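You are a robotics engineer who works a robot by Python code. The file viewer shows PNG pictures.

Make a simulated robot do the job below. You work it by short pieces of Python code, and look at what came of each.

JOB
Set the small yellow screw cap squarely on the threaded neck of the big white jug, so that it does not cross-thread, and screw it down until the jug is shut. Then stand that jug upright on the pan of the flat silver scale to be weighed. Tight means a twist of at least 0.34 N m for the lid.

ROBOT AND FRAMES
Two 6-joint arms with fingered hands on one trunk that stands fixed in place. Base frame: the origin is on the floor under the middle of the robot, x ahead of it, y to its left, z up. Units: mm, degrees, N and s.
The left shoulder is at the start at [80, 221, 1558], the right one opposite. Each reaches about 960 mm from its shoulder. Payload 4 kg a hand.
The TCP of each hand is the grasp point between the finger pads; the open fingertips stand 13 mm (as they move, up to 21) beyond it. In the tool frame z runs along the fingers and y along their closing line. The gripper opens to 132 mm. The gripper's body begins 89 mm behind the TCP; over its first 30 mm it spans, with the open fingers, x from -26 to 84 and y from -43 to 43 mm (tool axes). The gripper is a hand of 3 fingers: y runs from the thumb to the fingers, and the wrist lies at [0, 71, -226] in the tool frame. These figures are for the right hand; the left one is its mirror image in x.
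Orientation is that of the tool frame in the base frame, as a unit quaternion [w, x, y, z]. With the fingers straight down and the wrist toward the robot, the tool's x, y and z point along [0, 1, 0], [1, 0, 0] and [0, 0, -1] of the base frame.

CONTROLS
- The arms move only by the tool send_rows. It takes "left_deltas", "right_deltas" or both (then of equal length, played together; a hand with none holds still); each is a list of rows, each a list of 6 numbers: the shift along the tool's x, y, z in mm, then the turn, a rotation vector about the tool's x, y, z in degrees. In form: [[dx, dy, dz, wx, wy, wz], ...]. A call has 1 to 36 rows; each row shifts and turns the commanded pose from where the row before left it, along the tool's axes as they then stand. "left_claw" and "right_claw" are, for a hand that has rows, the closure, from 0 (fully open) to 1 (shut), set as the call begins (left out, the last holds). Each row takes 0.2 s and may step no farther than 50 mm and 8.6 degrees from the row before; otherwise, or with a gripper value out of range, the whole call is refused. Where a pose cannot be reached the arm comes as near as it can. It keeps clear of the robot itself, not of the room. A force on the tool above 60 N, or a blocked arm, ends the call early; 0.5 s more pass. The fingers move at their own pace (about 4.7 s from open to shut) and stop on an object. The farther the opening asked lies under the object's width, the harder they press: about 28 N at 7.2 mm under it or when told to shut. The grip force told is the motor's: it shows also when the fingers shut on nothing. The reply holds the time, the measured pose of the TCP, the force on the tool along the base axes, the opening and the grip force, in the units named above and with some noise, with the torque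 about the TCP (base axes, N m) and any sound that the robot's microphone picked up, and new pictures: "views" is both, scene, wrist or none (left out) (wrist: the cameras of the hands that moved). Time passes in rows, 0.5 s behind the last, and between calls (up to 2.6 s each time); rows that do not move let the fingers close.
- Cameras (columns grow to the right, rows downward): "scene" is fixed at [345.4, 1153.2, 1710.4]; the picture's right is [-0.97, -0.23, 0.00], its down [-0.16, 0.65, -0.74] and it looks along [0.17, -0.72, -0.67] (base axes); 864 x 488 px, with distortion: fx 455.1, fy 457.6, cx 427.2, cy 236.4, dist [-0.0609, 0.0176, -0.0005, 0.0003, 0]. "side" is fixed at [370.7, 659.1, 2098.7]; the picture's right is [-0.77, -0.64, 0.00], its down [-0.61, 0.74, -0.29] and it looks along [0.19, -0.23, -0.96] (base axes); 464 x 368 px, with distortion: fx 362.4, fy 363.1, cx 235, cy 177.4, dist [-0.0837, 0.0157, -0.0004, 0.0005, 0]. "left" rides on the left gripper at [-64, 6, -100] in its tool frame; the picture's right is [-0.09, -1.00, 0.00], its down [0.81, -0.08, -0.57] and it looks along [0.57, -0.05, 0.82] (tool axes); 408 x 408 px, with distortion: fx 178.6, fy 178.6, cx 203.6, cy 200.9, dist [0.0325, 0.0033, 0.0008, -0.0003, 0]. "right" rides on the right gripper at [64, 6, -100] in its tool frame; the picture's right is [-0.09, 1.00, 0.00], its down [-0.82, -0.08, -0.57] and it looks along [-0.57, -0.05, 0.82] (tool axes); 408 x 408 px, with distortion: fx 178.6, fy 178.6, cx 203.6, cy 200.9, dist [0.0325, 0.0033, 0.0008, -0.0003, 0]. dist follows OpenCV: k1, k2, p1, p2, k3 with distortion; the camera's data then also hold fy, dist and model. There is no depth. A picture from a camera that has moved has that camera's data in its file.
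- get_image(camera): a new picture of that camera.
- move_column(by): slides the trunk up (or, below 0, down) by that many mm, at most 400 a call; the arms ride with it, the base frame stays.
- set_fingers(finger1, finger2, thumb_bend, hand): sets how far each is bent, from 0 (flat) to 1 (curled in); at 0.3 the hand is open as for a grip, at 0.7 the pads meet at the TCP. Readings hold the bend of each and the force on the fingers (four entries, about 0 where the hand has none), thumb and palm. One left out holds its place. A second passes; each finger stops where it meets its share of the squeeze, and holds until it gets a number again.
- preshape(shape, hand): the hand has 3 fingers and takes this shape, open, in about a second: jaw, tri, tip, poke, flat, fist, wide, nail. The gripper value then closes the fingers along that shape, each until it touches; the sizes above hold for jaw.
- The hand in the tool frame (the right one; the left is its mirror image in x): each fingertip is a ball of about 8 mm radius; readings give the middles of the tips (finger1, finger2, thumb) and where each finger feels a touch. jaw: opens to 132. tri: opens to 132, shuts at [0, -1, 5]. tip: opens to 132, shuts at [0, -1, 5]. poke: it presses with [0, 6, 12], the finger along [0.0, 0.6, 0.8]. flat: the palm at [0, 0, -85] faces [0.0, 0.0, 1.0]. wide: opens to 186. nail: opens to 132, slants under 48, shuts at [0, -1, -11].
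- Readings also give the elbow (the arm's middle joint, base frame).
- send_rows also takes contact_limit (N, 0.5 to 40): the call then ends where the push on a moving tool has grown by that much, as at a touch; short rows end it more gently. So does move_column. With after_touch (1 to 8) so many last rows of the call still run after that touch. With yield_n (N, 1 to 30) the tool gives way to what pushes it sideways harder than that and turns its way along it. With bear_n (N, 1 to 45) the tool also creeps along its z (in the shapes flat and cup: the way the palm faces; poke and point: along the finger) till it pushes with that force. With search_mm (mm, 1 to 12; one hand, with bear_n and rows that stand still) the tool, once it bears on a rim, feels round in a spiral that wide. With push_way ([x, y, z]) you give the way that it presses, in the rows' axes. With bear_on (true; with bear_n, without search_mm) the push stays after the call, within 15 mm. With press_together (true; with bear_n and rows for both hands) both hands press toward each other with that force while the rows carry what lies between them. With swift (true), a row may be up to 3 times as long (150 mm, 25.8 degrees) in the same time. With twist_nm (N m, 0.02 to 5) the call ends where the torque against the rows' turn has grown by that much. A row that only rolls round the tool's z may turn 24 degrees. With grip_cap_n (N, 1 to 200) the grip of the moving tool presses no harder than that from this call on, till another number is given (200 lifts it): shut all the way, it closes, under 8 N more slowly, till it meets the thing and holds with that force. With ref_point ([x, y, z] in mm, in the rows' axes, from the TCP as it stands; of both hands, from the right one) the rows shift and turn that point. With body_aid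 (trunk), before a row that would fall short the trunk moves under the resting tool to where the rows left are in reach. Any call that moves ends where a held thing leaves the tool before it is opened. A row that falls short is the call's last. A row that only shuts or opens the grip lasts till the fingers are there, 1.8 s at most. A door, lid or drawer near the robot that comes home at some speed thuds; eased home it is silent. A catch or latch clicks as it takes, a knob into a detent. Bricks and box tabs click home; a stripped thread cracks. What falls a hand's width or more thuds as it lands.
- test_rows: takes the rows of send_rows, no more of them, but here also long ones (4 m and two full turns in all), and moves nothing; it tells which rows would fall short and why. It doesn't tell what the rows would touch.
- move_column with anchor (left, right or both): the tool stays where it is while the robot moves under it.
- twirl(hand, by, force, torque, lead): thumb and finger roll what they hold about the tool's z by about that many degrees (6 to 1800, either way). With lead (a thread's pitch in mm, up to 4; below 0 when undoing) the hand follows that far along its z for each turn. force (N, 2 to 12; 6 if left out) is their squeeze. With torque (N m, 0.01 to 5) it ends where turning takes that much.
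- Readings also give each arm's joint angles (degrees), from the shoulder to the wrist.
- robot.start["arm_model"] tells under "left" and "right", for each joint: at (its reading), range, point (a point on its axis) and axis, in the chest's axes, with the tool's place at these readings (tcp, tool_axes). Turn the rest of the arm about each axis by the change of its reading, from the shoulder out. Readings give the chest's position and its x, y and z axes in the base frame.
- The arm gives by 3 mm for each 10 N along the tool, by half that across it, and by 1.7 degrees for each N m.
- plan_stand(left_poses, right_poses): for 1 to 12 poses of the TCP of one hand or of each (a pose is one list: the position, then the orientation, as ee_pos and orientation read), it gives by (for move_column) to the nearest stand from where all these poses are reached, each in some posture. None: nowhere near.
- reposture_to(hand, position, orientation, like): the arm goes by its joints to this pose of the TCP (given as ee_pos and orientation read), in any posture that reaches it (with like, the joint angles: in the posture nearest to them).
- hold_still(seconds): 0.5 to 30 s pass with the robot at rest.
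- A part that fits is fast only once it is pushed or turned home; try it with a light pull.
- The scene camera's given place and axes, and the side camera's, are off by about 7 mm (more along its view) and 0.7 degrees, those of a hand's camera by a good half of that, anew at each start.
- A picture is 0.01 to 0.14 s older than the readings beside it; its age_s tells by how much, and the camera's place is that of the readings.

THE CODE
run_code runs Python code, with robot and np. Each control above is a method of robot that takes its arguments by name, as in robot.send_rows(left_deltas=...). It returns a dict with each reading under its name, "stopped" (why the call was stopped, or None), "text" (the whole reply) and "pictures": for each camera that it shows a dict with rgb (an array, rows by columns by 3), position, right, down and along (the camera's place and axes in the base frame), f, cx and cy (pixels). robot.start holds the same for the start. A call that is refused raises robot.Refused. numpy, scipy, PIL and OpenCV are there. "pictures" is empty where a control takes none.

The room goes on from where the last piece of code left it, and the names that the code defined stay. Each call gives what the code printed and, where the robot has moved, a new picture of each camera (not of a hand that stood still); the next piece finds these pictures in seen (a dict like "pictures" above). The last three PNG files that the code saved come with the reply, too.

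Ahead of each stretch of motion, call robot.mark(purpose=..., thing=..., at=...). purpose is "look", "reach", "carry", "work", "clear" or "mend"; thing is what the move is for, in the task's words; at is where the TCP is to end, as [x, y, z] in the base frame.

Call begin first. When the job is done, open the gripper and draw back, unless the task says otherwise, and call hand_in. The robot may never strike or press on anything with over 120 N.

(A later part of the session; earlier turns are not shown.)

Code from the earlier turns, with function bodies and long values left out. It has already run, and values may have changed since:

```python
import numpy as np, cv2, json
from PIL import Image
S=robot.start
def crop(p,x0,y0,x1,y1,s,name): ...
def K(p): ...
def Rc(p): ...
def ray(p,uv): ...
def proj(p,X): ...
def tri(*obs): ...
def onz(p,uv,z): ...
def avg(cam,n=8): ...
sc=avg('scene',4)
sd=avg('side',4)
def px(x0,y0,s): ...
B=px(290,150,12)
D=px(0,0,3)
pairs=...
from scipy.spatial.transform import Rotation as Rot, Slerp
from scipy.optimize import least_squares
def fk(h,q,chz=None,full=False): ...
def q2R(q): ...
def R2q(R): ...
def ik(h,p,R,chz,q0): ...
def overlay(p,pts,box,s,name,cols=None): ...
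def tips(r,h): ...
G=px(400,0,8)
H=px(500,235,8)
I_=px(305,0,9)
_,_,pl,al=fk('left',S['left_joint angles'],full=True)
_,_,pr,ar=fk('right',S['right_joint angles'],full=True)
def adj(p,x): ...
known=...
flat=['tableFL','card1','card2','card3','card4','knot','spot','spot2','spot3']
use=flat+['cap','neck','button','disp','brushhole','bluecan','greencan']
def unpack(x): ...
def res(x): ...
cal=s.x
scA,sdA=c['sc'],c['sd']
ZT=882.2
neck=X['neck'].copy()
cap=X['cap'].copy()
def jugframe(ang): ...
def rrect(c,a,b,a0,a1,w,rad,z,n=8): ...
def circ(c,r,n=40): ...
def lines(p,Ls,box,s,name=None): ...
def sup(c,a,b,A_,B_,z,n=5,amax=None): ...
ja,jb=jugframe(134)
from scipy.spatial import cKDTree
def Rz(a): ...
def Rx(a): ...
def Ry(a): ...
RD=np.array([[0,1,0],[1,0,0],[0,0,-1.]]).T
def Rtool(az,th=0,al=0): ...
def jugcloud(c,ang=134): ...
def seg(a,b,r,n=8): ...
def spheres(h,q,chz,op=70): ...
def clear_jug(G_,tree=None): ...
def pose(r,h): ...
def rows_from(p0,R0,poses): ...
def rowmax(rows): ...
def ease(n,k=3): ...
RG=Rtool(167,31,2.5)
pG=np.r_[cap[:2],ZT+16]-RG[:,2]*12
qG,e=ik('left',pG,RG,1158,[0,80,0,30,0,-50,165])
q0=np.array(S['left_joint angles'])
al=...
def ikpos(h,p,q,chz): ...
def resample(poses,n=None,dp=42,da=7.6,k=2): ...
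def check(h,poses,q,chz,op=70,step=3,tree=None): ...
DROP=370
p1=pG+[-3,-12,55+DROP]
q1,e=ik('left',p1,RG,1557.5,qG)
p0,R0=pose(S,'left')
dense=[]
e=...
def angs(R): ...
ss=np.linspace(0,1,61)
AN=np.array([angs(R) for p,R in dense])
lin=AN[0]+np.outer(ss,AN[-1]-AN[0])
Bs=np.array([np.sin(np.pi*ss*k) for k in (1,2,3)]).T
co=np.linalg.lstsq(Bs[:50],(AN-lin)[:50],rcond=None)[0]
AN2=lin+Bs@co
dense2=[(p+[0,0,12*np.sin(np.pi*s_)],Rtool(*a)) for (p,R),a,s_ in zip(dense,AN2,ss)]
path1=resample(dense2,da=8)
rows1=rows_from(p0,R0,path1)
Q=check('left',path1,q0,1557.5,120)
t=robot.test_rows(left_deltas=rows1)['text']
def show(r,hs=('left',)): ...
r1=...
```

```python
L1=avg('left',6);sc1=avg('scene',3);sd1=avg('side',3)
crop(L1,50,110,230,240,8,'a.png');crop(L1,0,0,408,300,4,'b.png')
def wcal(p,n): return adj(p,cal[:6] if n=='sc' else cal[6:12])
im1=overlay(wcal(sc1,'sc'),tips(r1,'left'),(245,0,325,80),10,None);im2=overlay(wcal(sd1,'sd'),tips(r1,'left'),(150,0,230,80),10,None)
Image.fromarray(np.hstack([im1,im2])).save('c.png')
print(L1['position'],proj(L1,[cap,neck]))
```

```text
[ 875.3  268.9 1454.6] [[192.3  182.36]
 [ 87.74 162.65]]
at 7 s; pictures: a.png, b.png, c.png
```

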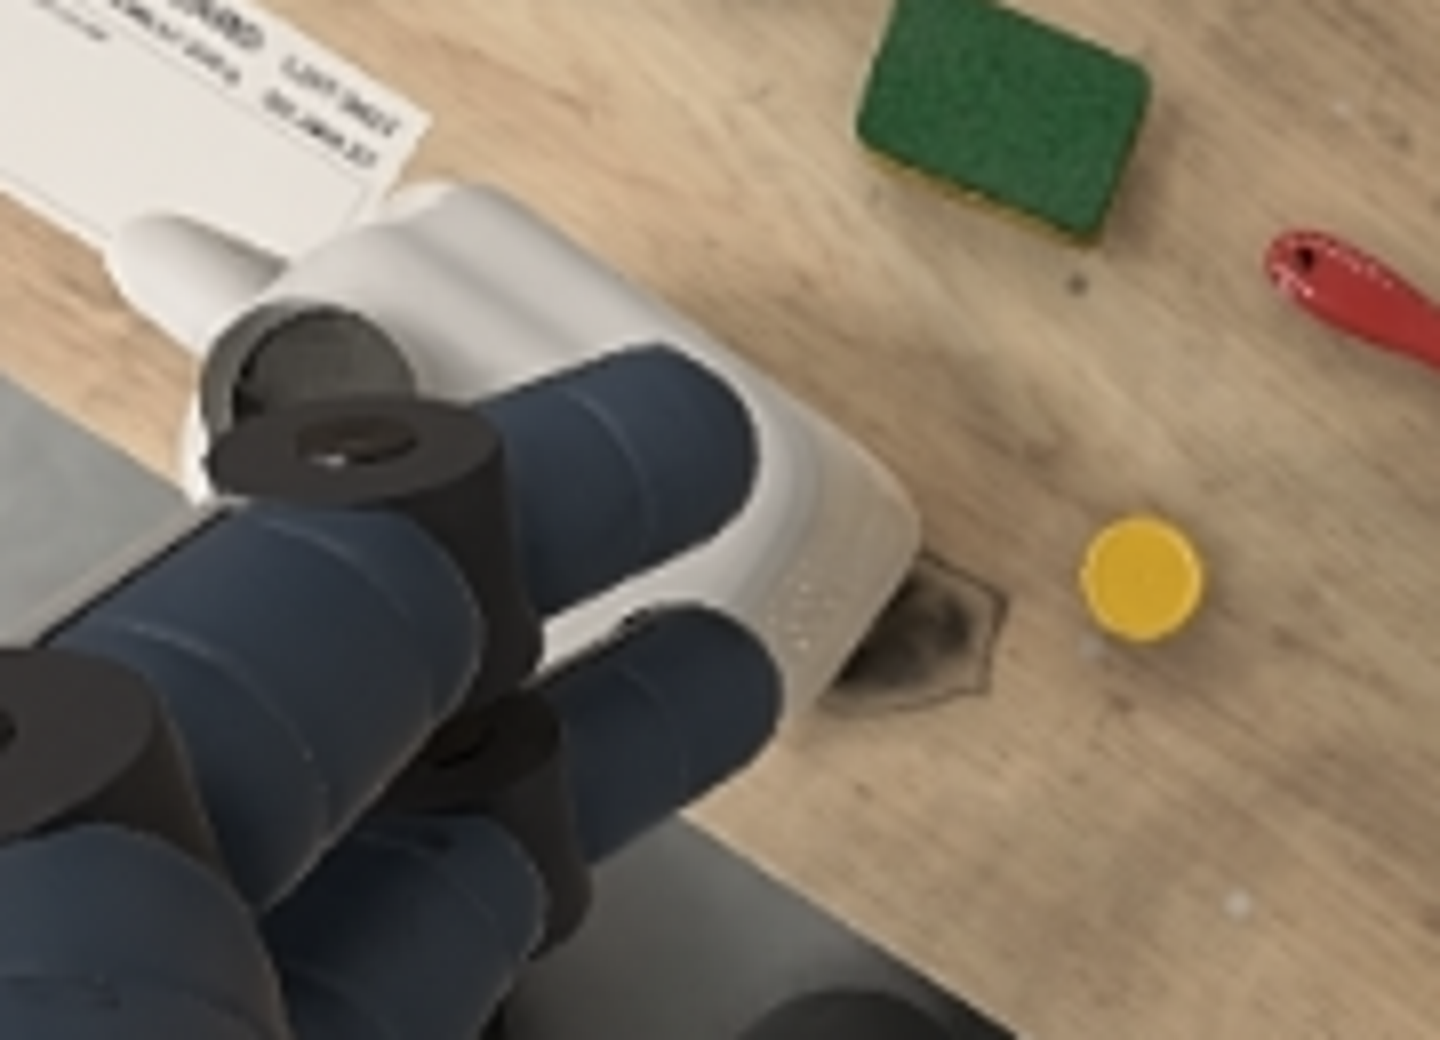

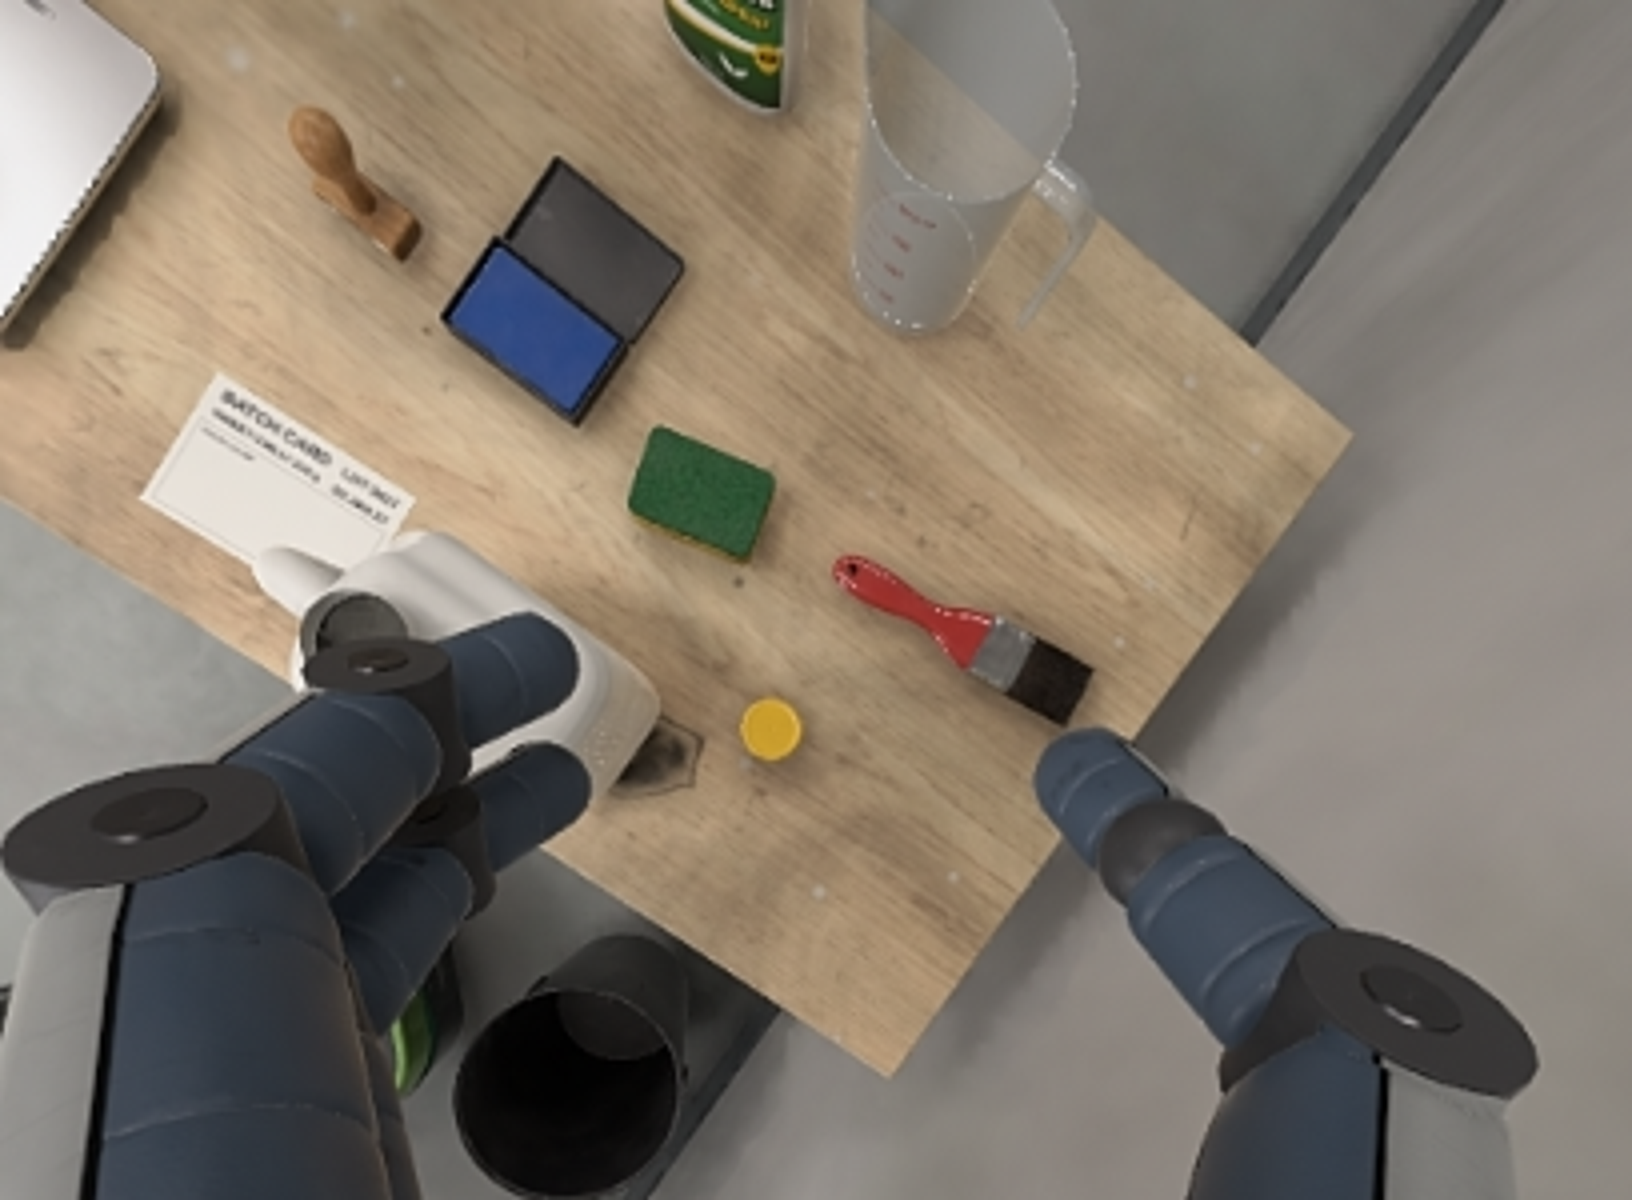

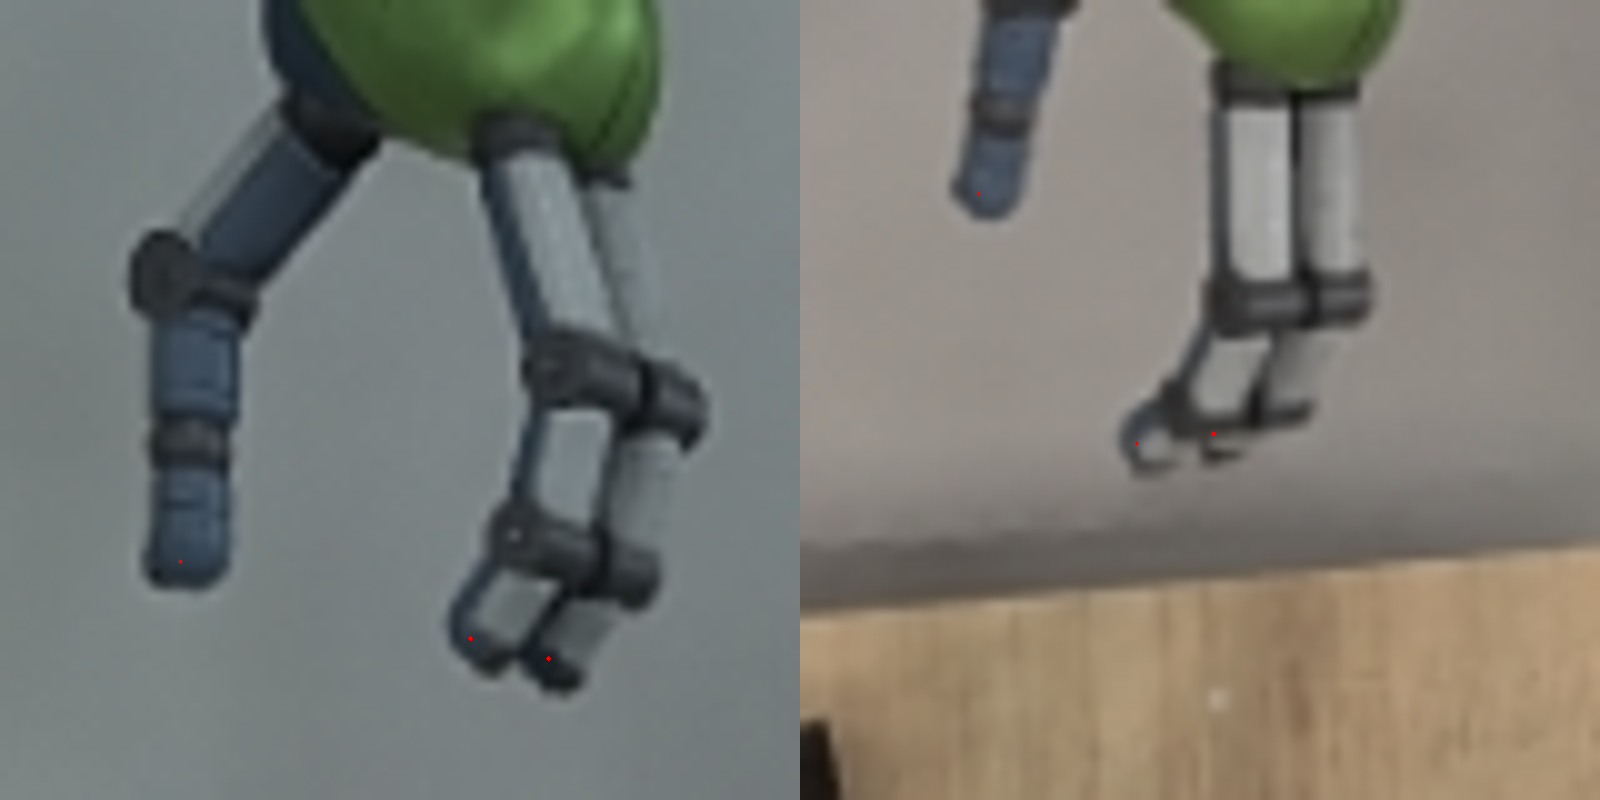

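```python
def spheres(h,q,chz,op=70):
    T,R,p,ax=fk(h,q,chz,True);m=-1 if h=='left' else 1;W=lambda v:T+R@np.array(v,float)
    d=(p[5]-p[4])/np.linalg.norm(p[5]-p[4])
    G_={'upper':seg(p[1],p[3],55),'elbow':seg(p[3],p[4],55,4),'fore':seg(p[4],p[5],32,12)+seg(p[5]-70*d,p[5]-20*d,40,5),
        'wrist':seg(p[5]-ax[5]*20,p[5]+ax[5]*20,40,3),'link':seg(p[5],W([0,0,-141]),33),'palm':[(W([0,0,-118]),44)],'cam':[(W([m*66,6,-102]),20)]}
    y=op/2+8;F_=[]
    for x,sg in [(12,1),(-12,1),(0,-1)]:
        k=W([x,sg*60,-45]);F_+=seg(W([x,sg*35,-88]),k,13,5)+seg(k,W([x,sg*y,4.7]),11,6)
    G_['fing']=F_
    return G_
pc,Rcur=pose(r1,'left');ok=True
for dz in [150,200,250,300,350,385]:
    q,e=ik('left',pc-[0,0,dz],Rcur,1559-dz,r1['left_joint angles']);cl=clear_jug(spheres('left',q,1559-dz,77));print(dz,cl);ok&=min(cl.values())>14
if ok:
    r=robot.move_column(by=-385);show(r,('left','right'));r2=r
    L2=avg('left',6);sc2=avg('scene',3);sd2=avg('side',3);crop(L2,0,0,408,408,3,'a.png')
```

```text
150 {'upper': 276, 'elbow': 207, 'fore': 217, 'wrist': 242, 'link': 206, 'palm': 175, 'cam': 200, 'fing': 81}
200 {'upper': 247, 'elbow': 176, 'fore': 178, 'wrist': 199, 'link': 166, 'palm': 137, 'cam': 157, 'fing': 48}
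250 {'upper': 223, 'elbow': 146, 'fore': 135, 'wrist': 154, 'link': 131, 'palm': 103, 'cam': 117, 'fing': 28}
300 {'upper': 206, 'elbow': 123, 'fore': 95, 'wrist': 112, 'link': 102, 'palm': 78, 'cam': 82, 'fing': 23}
350 {'upper': 196, 'elbow': 110, 'fore': 61, 'wrist': 72, 'link': 78, 'palm': 67, 'cam': 60, 'fing': 23}
385 {'upper': 195, 'elbow': 108, 'fore': 43, 'wrist': 49, 'link': 64, 'palm': 67, 'cam': 56, 'fing': 23}
t 12.3 stopped None chest [4.3, -0.4, 1173.3]
left [881.5, 262.6, 953.0] [166.84  31.16   2.41] F [0.3, -0.5, 0.6] M [0.01, -0.01, -0.01] open 77.0 grip 0.0 [0.0, 0.0, 0.0, 0.1, 0.1, 0.0] q [-4.3, 67.3, 0.0, 43.0, -17.9, -62.3, 160.1] tips [[-12.3, 45.4, 5.4], [12.2, 46.5, 4.5], [-0.1, -47.0, 4.7]]
right [599.5, -220.9, 558.2] [0.   0.08 0.08] F [-0.1, 0.7, -0.2] M [-0.01, -0.01, -0.03] open 131.7 grip 0.2 [0.0, 0.1, 0.0, 0.0, 0.0, 0.1] q [-0.1, 38.8, 0.0, 37.5, 0.0, -116.2, 0.1] tips [[12.2, 73.7, 4.1], [-11.6, 74.1, 4.8], [0.0, -75.8, 4.0]]
at 12 s; pictures: scene, right, left, side, a.png
```

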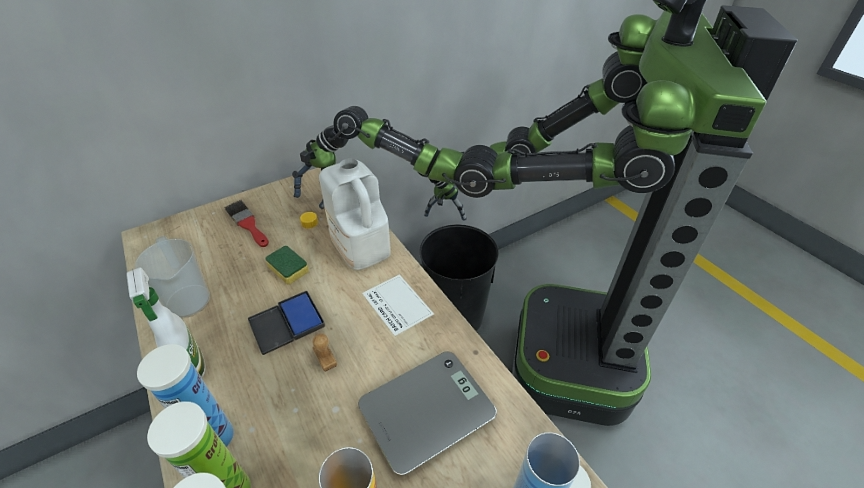

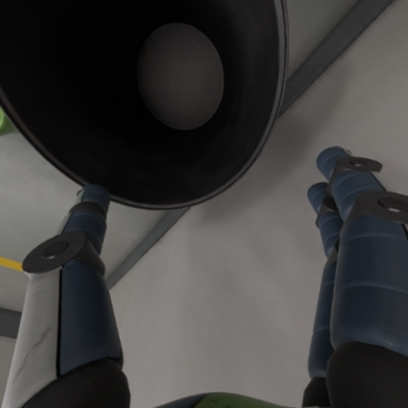

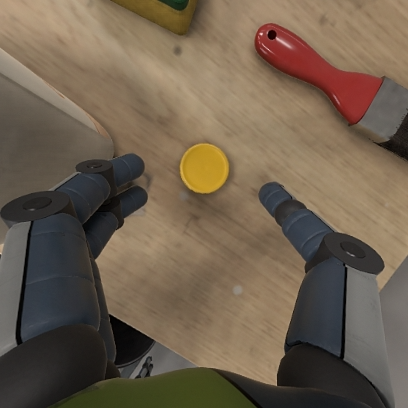

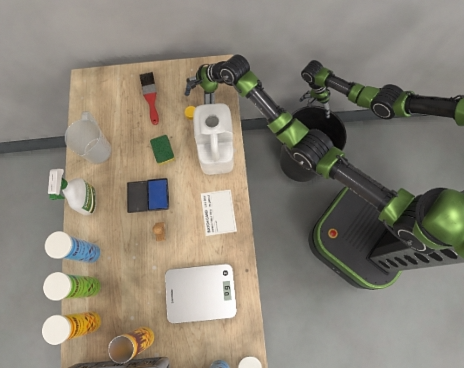

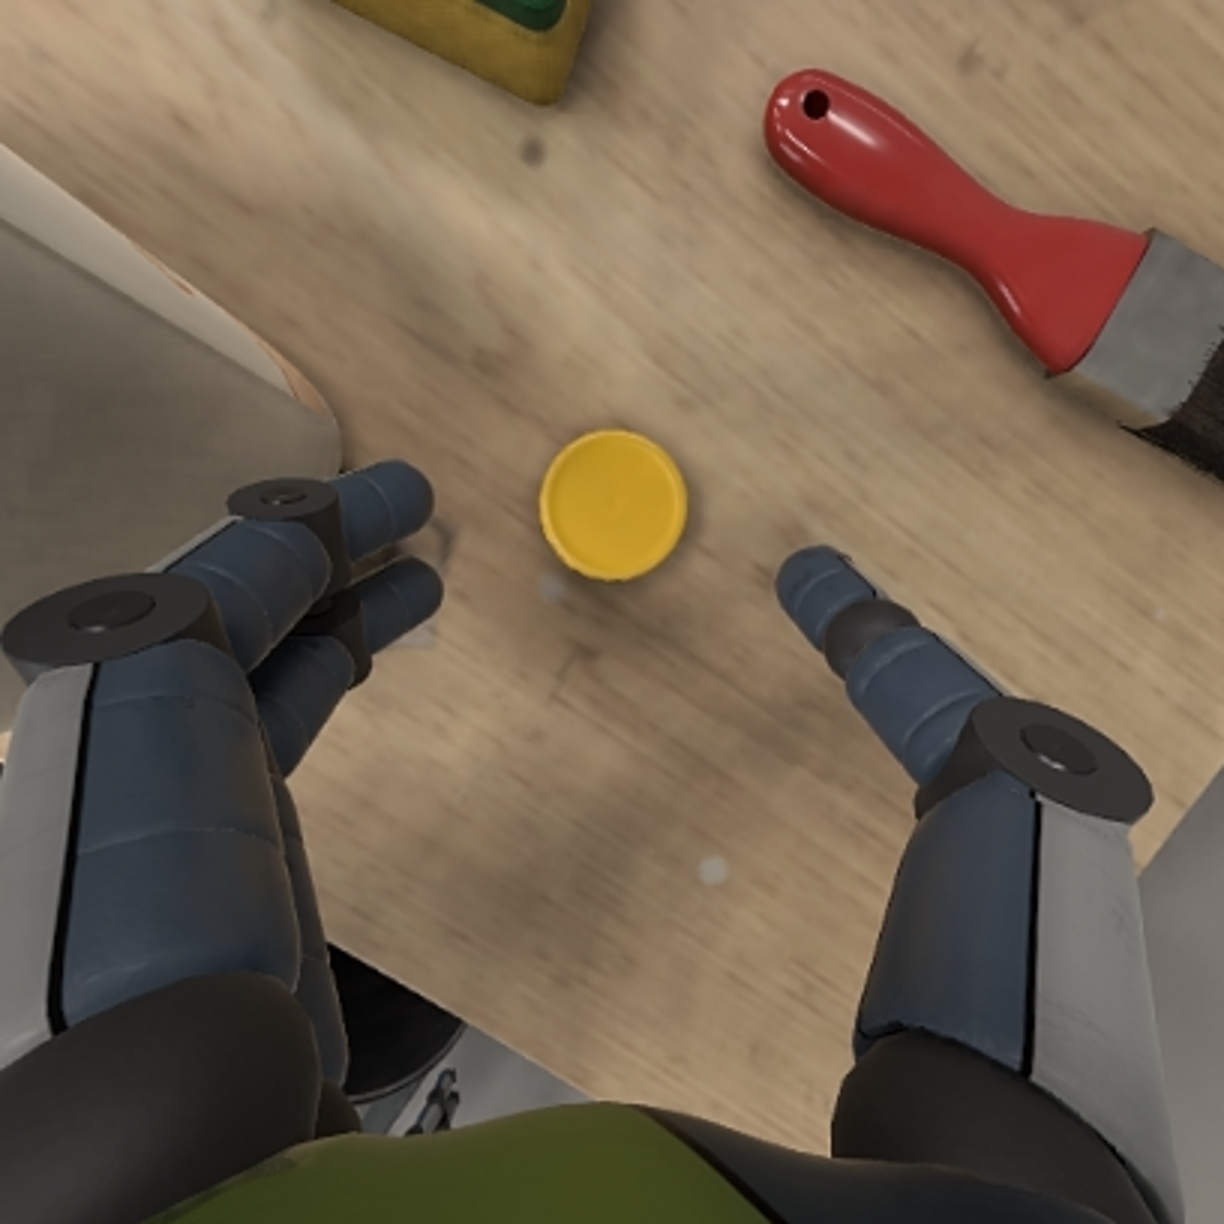

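```python
from scipy.ndimage import map_coordinates
def yellow_edge(p,c0,rmin,rmax,angles=None):
    im=p.get('rgbf',p['rgb']).astype(float);y=(im[...,0]-im[...,2])/(im.sum(2)+1);pts=[]
    for a in (np.radians(np.arange(0,360,5)) if angles is None else np.radians(angles)):
        rr=np.arange(rmin,rmax,.1);v=map_coordinates(y,[c0[1]+rr*np.sin(a),c0[0]+rr*np.cos(a)],order=1)
        th=(v[:10].mean()+v[-10:].mean())/2;i=np.where(v>th)[0].max();pts.append([c0[0]+rr[i]*np.cos(a),c0[1]+rr[i]*np.sin(a)])
    return np.array(pts)
def fitc(P_):
    s=least_squares(lambda x:np.linalg.norm(P_-x[:2],axis=1)-x[2],np.r_[P_.mean(0),np.linalg.norm(P_-P_.mean(0),axis=1).mean()],loss='soft_l1',f_scale=.3);return s.x
e1=yellow_edge(L1,(192.3,181.8),4,12);e2=yellow_edge(L2,(204,168),20,30);c1=fitc(e1);c2=fitc(e2);print(c1,c2)
RCT=np.array([[-0.0927,-0.9957,0],[0.8146,-0.0759,-0.575],[0.5725,-0.0533,0.818]]).T
RCT=q2R(r2['left_orientation']).T@Rc(L2);PCT=q2R(r2['left_orientation']).T@(L2['position']-r2['left_ee_pos']);print(RCT.T.round(3),PCT)
def hadj(p,x):
    q=dict(p);R=Rc(p);q['position']=p['position']+R@x[:3];q['right'],q['down'],q['along']=(R@Rot.from_rotvec(np.radians(x[3:6])).as_matrix()).T;return q
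LT=dict(L2);LT['position']=np.array([-64,6,-100.]);LT['right'],LT['down'],LT['along']=RCT.T
J=px(0,0,4);J8=px(50,110,8);M=px(245,0,10);N_=px(150,0,10)
obs={k:{'sc':pairs[k][0],'sd':pairs[k][1]} for k in use}
for k,uv in {'card3':J(218,373),'card2':J(139,497),'card4':J8(433,117),'spot':J(239,61),'spot2':J(349,20),'tableFL':J(1354,434),'brushhole':J8(1305,259),'cap':c1[:2]}.items(): obs[k]['L1']=uv
obs['cap']['L2']=c2[:2];obs['brushhole']['L2']=D(816,104)
obs['dk']={'L1':J8(1077,285),'L2':D(533,150),'sd':D(513,412)};obs['wh']={'L1':J8(1238,903),'L2':D(712,870),'sd':N_(417,699)};obs['wh2']={'L1':J8(1090,650),'L2':D(552,588),'sc':B(375,825)}
obs['FR']={'L1':J(889,1078),'sd':D(699,164)}
flat2=flat+['dk','wh','wh2','FR'];names=list(obs)
t1=tips(r1,'left');ft=np.array(r2['left_fingertips'])
known2=known+[('sc',t1[2],M(187,552),.7),('sc',t1[0],M(483,633),.7),('sd',t1[2],N_(190,185),.7),('sd',t1[0],N_(350,438),.7),
 ('LT',np.array([-12,46,4.8]),D(395,497),.8),('LT',np.array([12,46,4.8]),D(408,591),.8),('LT',np.array([0,-47,4.4]),D(813,581),.8)]
def unpack2(x): 
    l1=hadj(L1,x[12:18]);l1=adj(l1,x[18:24])
    return {'sc':adj(sc,x[:6]),'sd':adj(sd,x[6:12]),'L1':l1,'L2':hadj(L2,x[12:18]),'LT':hadj(LT,x[12:18])},x[24],x[25],x[26],dict(zip(names,x[27:].reshape(-1,3)))
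def res2(x):
    c,zt,w1,w2,X=unpack2(x);r=[x[:3]/6,x[3:6]/.5,x[6:9]/6,x[9:12]/.5,x[12:15]/3,x[15:18]/.3,x[18:21]/.4,x[21:24]/.08]
    for n,P_,uv,s in known2: r.append((proj(c[n],P_)[0]-uv)/s)
    for n,P_,uv,s in [('sc',pr[5]+[2,0,-1]-ar[5]*w1,G(198,503),.8),('sd',pr[5]+[2,0,-1]-ar[5]*w1,I_(221,108),.8),('sc',pr[3]-ar[3]*w2,G(1104,248),.8),('sd',pr[3]-ar[3]*w2,I_(1162,407),.8),('sc',pl[5]+[2,0,0]-al[5]*w1,H(478,343),1.2)]:
        r.append((proj(c[n],P_)[0]-uv)/s)
    for k in names:
        for n,uv in obs[k].items(): r.append((proj(c[n],X[k])[0]-uv)/(.2 if k=='cap' and n[0]=='L' else .5))
        if k in flat2: r.append([(X[k][2]-zt)/.2])
    return np.concatenate(r)
cams={'sc':scA,'sd':sdA,'L1':L1,'L2':L2}
x0=np.r_[cal[:12],np.zeros(12),882,35,48,np.concatenate([tri(*[(cams[n],uv) for n,uv in obs[k].items()])[0] for k in names])]
s=least_squares(res2,x0);cal2=s.x;c,zt,w1,w2,X2=unpack2(s.x);sig=np.sqrt(np.diag(np.linalg.inv(s.jac.T@s.jac)))
print(s.x[:27],2*s.cost,len(s.fun)-len(s.x));print(sig[:27])
for k in ['cap','neck','button','disp']: print(k,X2[k])
for n,e in [('L1',e1),('L2',e2)]: print(fitc(np.array([onz(c[n],uv,X2['cap'][2]-1)[:2] for uv in e])))
cp=X2['cap']
lines(c['sc'],[circ(cp,22.5),circ([cp[0],cp[1],zt],23)],(296,206,322,232),36,'a.png');
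```

```text
[192.67 182.04   7.5 ] [204.47 168.67  24.77]
[[-0.09 -1.   -0.  ]
 [ 0.81 -0.07 -0.57]
 [ 0.57 -0.06  0.82]] [-63.39   5.23 -98.24]
Traceback (most recent call last):
  File "code14", line 41, in <module>
    s=least_squares(res2,x0);cal2=s.x;c,zt,w1,w2,X2=unpack2(s.x);sig=np.sqrt(np.diag(np.linalg.inv(s.jac.T@s.jac)))
  File "code14", line 33, in res2
    for n,P_,uv,s in [('sc',pr[5]+[2,0,-1]-ar[5]*w1,G(198,503),.8),('sd',pr[5]+[2,0,-1]-ar[5]*w1,I_(221,108),.8),('sc',pr[3]-ar[3]*w2,G(1104,248),.8),('sd',pr[3]-ar[3]*w2,I_(1162,407),.8),('sc',pl[5]+[2,0,0]-al[5]*w1,H(478,343),1.2)]:
                                                                                                                                                                                                                ~~^^^
TypeError: 'int' object is not subscriptable
at 12 s; pictures: none, as the robot has not moved
```

```python
al=fk('left',S['left_joint angles'],full=True)[3]
for rr_,pp in [(S,S['pictures']['left']),(r1,L1)]: print(q2R(rr_['left_orientation']).T@(pp['position']-rr_['left_ee_pos']),(q2R(rr_['left_orientation']).T@Rc(pp)).T.round(4).tolist())
print([robot.get_image(camera='left')['pictures']['left']['position'] for i in range(4)])
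s=least_squares(res2,x0);cal2=s.x;c,zt,w1,w2,X2=unpack2(s.x);sig=np.sqrt(np.diag(np.linalg.inv(s.jac.T@s.jac)))
print(s.x[:27],2*s.cost,len(s.fun)-len(s.x));print(sig[:27])
for k in ['cap','neck','button','disp']: print(k,X2[k])
for n,e in [('L1',e1),('L2',e2)]: print(fitc(np.array([onz(c[n],uv,X2['cap'][2]-1)[:2] for uv in e])))
cp=X2['cap']
lines(c['sc'],[circ(cp,22.5),circ([cp[0],cp[1],zt],23)],(296,206,322,232),36,'a.png');
```

```text
[-63.2    6.72 -98.12] [[-0.0926, -0.9957, 0.0021], [0.8153, -0.077, -0.5739], [0.5716, -0.0514, 0.8189]]
[-64.4    4.02 -99.82] [[-0.0912, -0.9959, 0.0011], [0.8131, -0.0751, -0.5773], [0.575, -0.0518, 0.8166]]
[array([ 873.2,  268.2, 1069.6]), array([ 873.2,  268.2, 1069.6]), array([ 873.2,  268.2, 1069.6]), array([ 873.2,  268.2, 1069.6])]
[  1.22 -12.59  -7.45   0.26   0.01  -0.09  19.02  -3.38   3.2    0.14   1.15  -0.44   1.9    1.32  -0.46   0.15  -0.1   -1.17   0.38   0.01  -0.05   0.05
   0.02  -0.21 884.07  37.1   47.92] 2333.6123333622045 92
[2.01 1.4  1.88 0.1  0.09 0.08 2.78 2.83 1.8  0.12 0.13 0.09 0.43 0.41 0.72 0.12 0.12 0.12 0.38 0.38 0.39 0.07 0.07 0.07 0.99 1.84 2.97]
cap [892.01 282.28 900.28]
neck [ 719.1   338.42 1137.  ]
button [422.35 642.53 903.77]
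disp [382.73 680.99 901.27]
[891.37 282.61  23.12]
[892.7  282.11  23.38]
at 12 s; pictures: a.png
```

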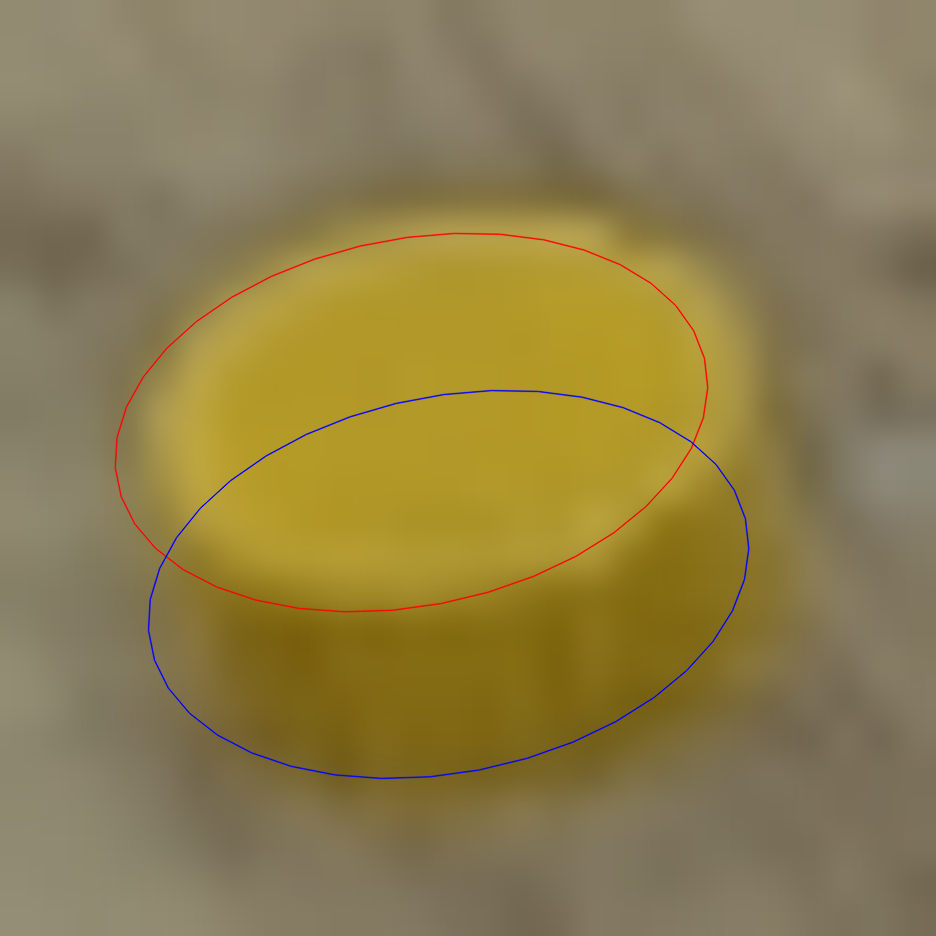

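```python
obs['wh']['sd']=D(636,261)
def campose(p,r,h='left'):
    q=dict(p);P_,R=pose(r,h);q['position']=(P_+R@[-64,6,-100.]);return q
L1b=campose(L1,r1);L2b=campose(L2,r2)
L1b['position']=(L1b['position']+L1['position'])/2;L2b['position']=(L2b['position']+L2['position'])/2
def unpack2(x): 
    l1=hadj(L1b,x[12:18]);l1=adj(l1,x[18:24]*[2,2,2,1.5,1.5,1.5])
    return {'sc':adj(sc,x[:6]),'sd':adj(sd,x[6:12]),'L1':l1,'L2':hadj(L2b,x[12:18]),'LT':hadj(LT,x[12:18])},x[24],x[25],x[26],dict(zip(names,x[27:].reshape(-1,3)))
s=least_squares(res2,x0);cal2=s.x;c,zt,w1,w2,X2=unpack2(s.x);sig=np.sqrt(np.diag(np.linalg.inv(s.jac.T@s.jac)))
print(s.x[:27],2*s.cost,len(s.fun)-len(s.x));print(sig[:27]);print(np.where(abs(s.fun)>2),s.fun[abs(s.fun)>2])
for k in ['cap','neck','button','disp']: print(k,X2[k])
for n,e in [('L1',e1),('L2',e2)]: print(fitc(np.array([onz(c[n],uv,X2['cap'][2]-1)[:2] for uv in e])))
cp=X2['cap']
lines(c['sc'],[circ(cp,22.5),circ([cp[0],cp[1],zt],23)],(296,206,322,232),36,'a.png');
lines(adj(sd2,cal2[6:12]),[],(175,45,305,175),8,'b.png');
nk=X2['neck']
lines(c['L2'],[sup(nk,ja,jb,83,57,z,6)[35:75] for z in (888,940,1000)],(0,0,408,408),3,'c.png');
```

```text
[  3.06 -11.31  -5.86   0.34  -0.04  -0.19   0.05   3.19   1.01  -0.18   0.08  -0.16   0.51   1.7    0.73   0.12   0.02  -0.32   0.12  -0.15   0.14   0.01
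  -0.02   0.04 881.84  35.21  48.19] 30.528889814913327 92
[2.03 1.41 1.88 0.1  0.09 0.08 2.8  2.86 1.84 0.13 0.13 0.09 0.49 0.46 0.71 0.16 0.15 0.13 0.35 0.35 0.35 0.07 0.07 0.07 1.02 1.85 2.99]
(array([], dtype=int64),) []
cap [891.04 281.58 901.68]
neck [ 720.81  339.17 1137.39]
button [424.83 642.33 900.7 ]
disp [385.07 680.64 897.47]
[891.32 281.57  23.02]
[891.51 281.4   23.15]
at 12 s; pictures: a.png, b.png, c.png
```

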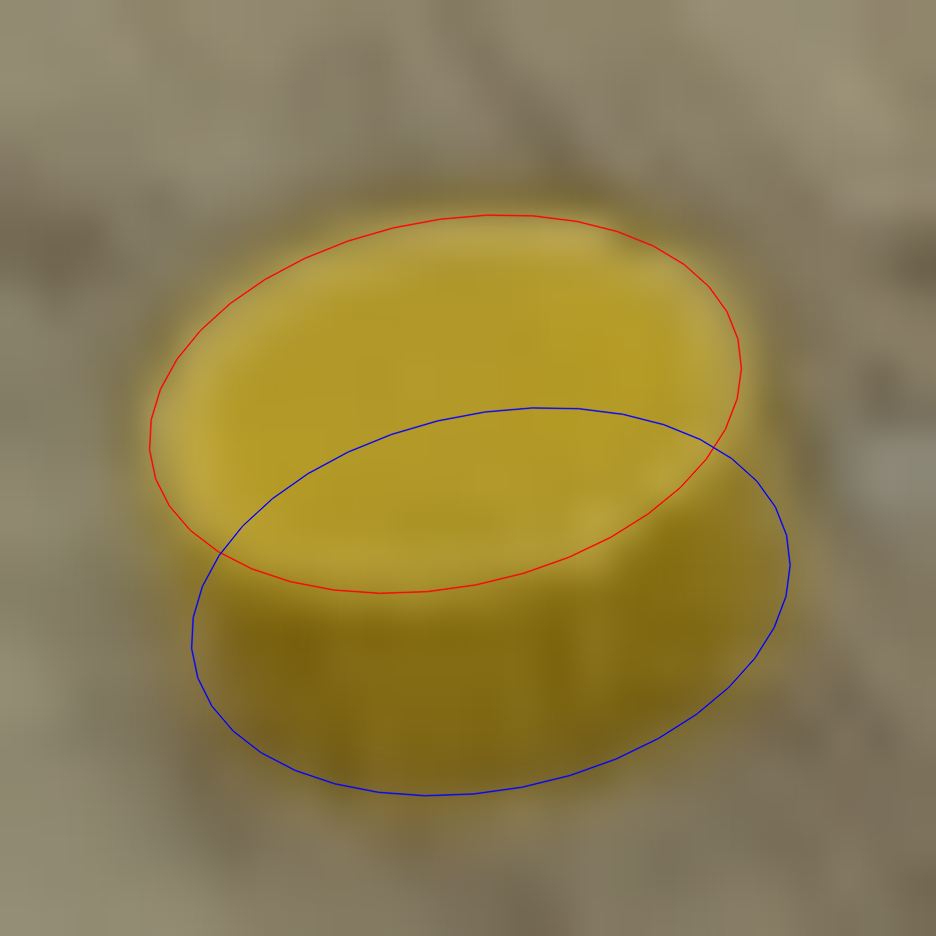

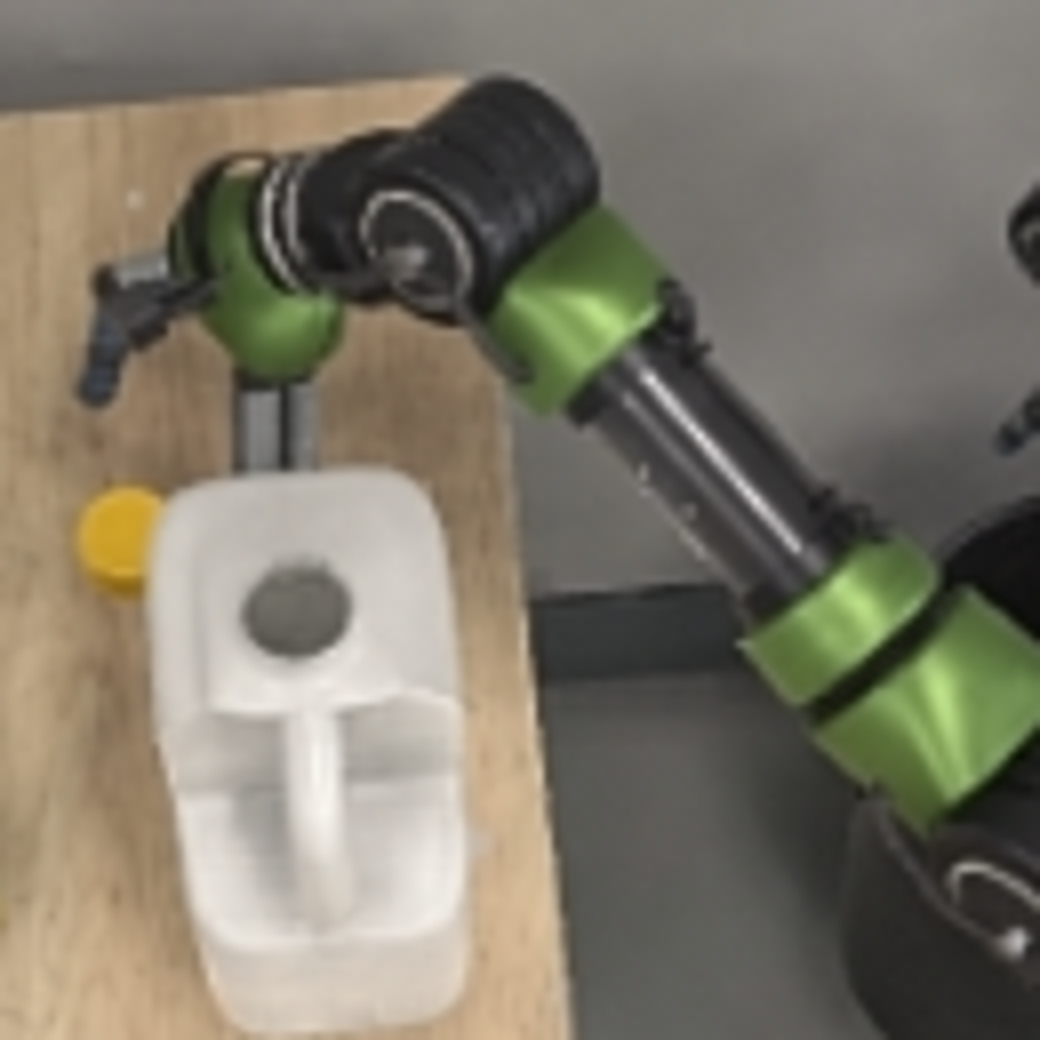

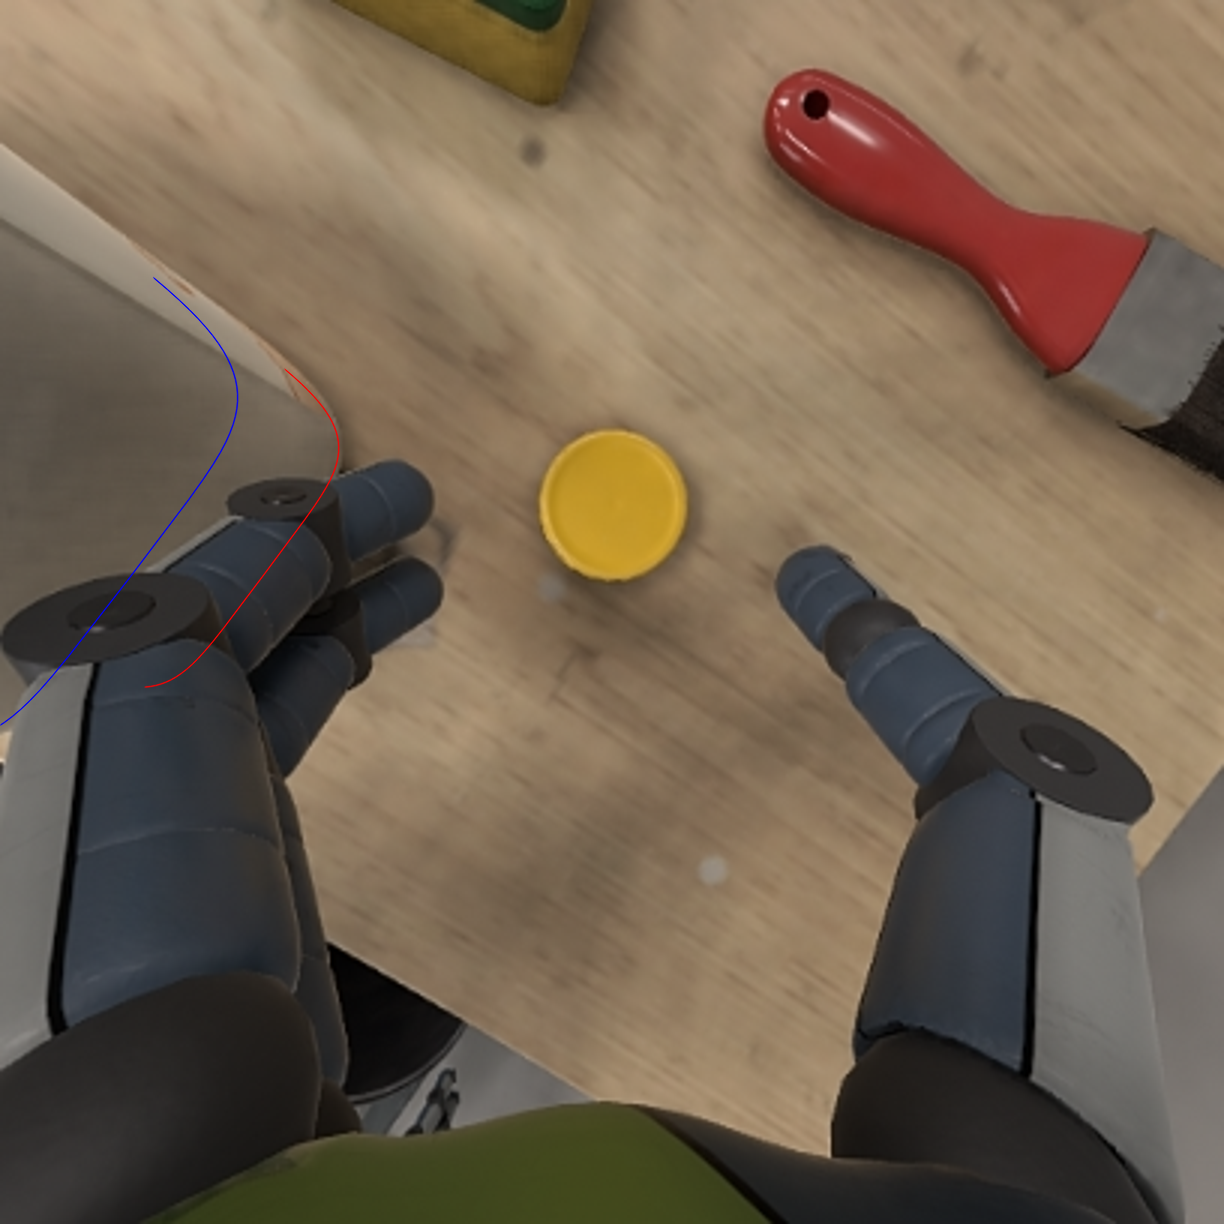

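```python
neck=X2['neck'].copy();cap=np.array([891.4,281.4,901.7]);ZT=881.8;JT=cKDTree(jugcloud(neck));CHZ=1173.3
for az,th,a_ in [(167,31,2.5),(167,28,2.5),(167,28,3.5),(169,27,4),(170,26,5),(172,26,5.5),(172,25,6),(165,28,2)]:
    R=Rtool(az,th,a_);tp=np.array([[-12,29,4.8],[12,29,4.8],[0,-30,4.4]])@R.T
    p=np.r_[cap[:2],0]-R@[0,0.8,4.6];p[2]=ZT+8.3-tp[1,2]
    q,e=ik('left',p,R,CHZ,r2['left_joint angles']);w=p+R@[0,71,-226]
    print(az,th,a_,p,'h',p[2]+tp[:,2]-ZT,round(np.linalg.norm(w-[80,221,CHZ])),q.round(),round(e,1),{k:v for k,v in clear_jug(spheres('left',q,CHZ)).items() if v<45})
    print('   ',robot.test_rows(left_deltas=rows_from(*pose(r2,'left'),[(p,R)]))['text'][:150])
```

```text
167 31 2.5 [891.45 278.94 901.48] h [20.66  8.3  17.03] 712 [ -3.  70.   0.  29. -19. -51. 163.] 0.0 {'fore': 21, 'wrist': 23, 'link': 44, 'fing': 20}
    every row is in reach
left fingertips at the last pose, as now bent (base frame): [[851.0, 303.0, 900.0], [847.0, 283.0, 888.0], [939.0, 270.0, 898.0]
167 28 2.5 [891.49 279.15 901.08] h [19.57  8.3  16.56] 714 [ -2.  71.   0.  28. -16. -51. 163.] 0.0 {'fore': 12, 'wrist': 17, 'link': 38, 'fing': 19}
    every row is in reach
left fingertips at the last pose, as now bent (base frame): [[851.0, 303.0, 899.0], [847.0, 282.0, 888.0], [939.0, 270.0, 897.0]
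167 28 3.5 [891.41 279.16 901.53] h [19.57  8.3  17.47] 710 [ -2.  69.   0.  31. -15. -52. 161.] 0.0 {'fore': 11, 'wrist': 13, 'link': 35, 'fing': 18}
    every row is in reach
left fingertips at the last pose, as now bent (base frame): [[851.0, 303.0, 898.0], [847.0, 283.0, 887.0], [939.0, 270.0, 898.0]
169 27 4 [891.47 279.24 901.62] h [19.2   8.3  17.77] 712 [ -2.  70.   0.  30. -16. -52. 164.] 0.0 {'fore': 10, 'wrist': 15, 'link': 36, 'fing': 18}
    every row is in reach
left fingertips at the last pose, as now bent (base frame): [[851.0, 302.0, 898.0], [847.0, 281.0, 887.0], [939.0, 271.0, 899.0]
170 26 5 [891.44 279.32 901.93] h [18.82  8.3  18.54] 710 [ -2.  69.   0.  32. -15. -52. 165.] 0.0 {'fore': 8, 'wrist': 11, 'link': 32, 'fing': 18}
    every row is in reach
left fingertips at the last pose, as now bent (base frame): [[851.0, 302.0, 897.0], [847.0, 280.0, 887.0], [939.0, 272.0, 900.0]
172 26 5.5 [891.47 279.33 902.15] h [18.82  8.3  19.  ] 711 [ -2.  69.   0.  31. -17. -51. 167.] 0.0 {'fore': 10, 'wrist': 14, 'link': 35, 'fing': 19}
    every row is in reach
left fingertips at the last pose, as now bent (base frame): [[850.0, 300.0, 897.0], [847.0, 279.0, 887.0], [940.0, 273.0, 900.0]
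172 25 6 [891.44 279.41 902.25] h [18.44  8.3  19.32] 709 [ -2.  69.   0.  32. -16. -52. 167.] 0.0 {'fore': 7, 'wrist': 11, 'link': 31, 'fing': 18}
    every row is in reach
left fingertips at the last pose, as now bent (base frame): [[850.0, 301.0, 897.0], [847.0, 279.0, 887.0], [940.0, 273.0, 901.0]
165 28 2 [891.46 279.14 900.86] h [19.57  8.3  16.1 ] 712 [ -2.  70.   0.  29. -14. -52. 160.] 0.0 {'fore': 9, 'wrist': 14, 'link': 35, 'fing': 18}
    every row is in reach
left fingertips at the last pose, as now bent (base frame): [[852.0, 304.0, 899.0], [847.0, 284.0, 888.0], [939.0, 269.0, 897.0]
at 12 s; pictures: scene, side
```

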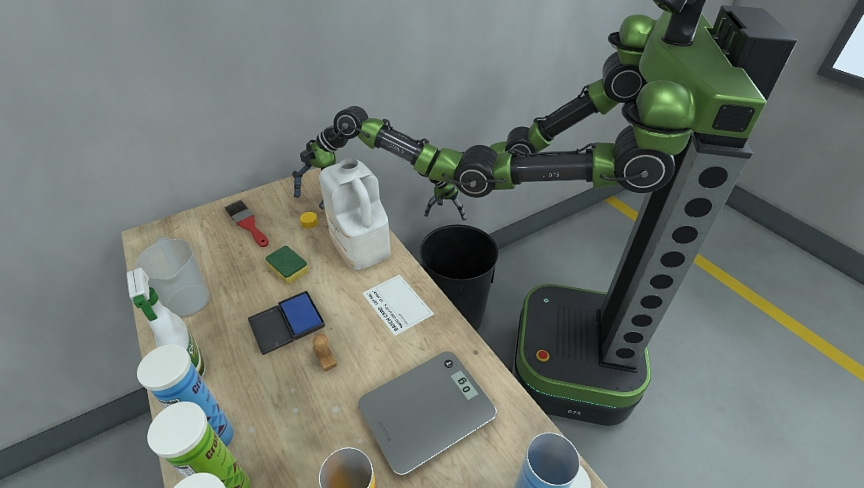

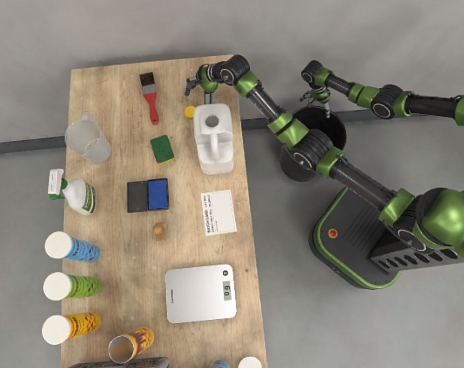

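```python
RG=Rtool(167.5,28,2.7);tp=np.array([[-12,29,4.8],[12,29,4.8],[0,-30,4.4]])@RG.T
pG=np.r_[cap[:2],0]-RG@[0,0.8,4.6];pG[2]=ZT+8.5-tp[1,2]
pc,Rcur=pose(r2,'left');pc=L2b['position']-Rcur@[-64,6,-100.]
def interpR(R0,R1,s): return R0@Rot.from_rotvec(Rot.from_matrix(R0.T@R1).as_rotvec()*s).as_matrix()
poses=[]
for s_ in [.1,.2,.3,.4,.5,.6,.7,.79,.87,.93,.97,1]:
    u=np.sin(min(s_/.65,1)*np.pi/2);poses.append((pc+(pG-pc)*[u,u,s_],interpR(Rcur,RG,u)))
robot.mark(purpose='reach',thing='small yellow screw cap',at=[float(v) for v in pG])
r=robot.send_rows(left_deltas=rows_from(pc,Rcur,poses),left_claw=0.54,contact_limit=4);show(r);r3=r;print(pG)
L3=avg('left',2);sc3=avg('scene',2);sd3=avg('side',2)
print(L3['position']-q2R(r['left_orientation'])@[-64,6,-100.])
crop(L3,100,110,310,290,6,'a.png');crop(sc3,270,120,420,280,7,'b.png')
```

```text
t 15.3 stopped None chest [3.9, -0.4, 1173.3]
left [892.0, 280.0, 903.9] [167.61  28.07   3.02] F [0.2, 0.0, 1.9] M [0.02, 0.1, -0.03] open 61.0 grip 0.0 [0.1, 1.9, 0.0, 0.1, 0.0, 0.1] q [-2.0, 68.3, 0.0, 33.2, -15.5, -53.7, 162.1] tips [[-12.8, 38.1, 4.2], [11.8, 37.8, 5.4], [-0.1, -39.3, 5.2]]
  > left_touch: [-, [16.8, 38.7, 13.6], -]
  > left joints allow a turn about the tool's z of: [20.0, 0.0]
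[891.5  279.15 901.37]
[893.44 280.87 901.45]
at 15 s; pictures: scene, left, side, a.png, b.png
```

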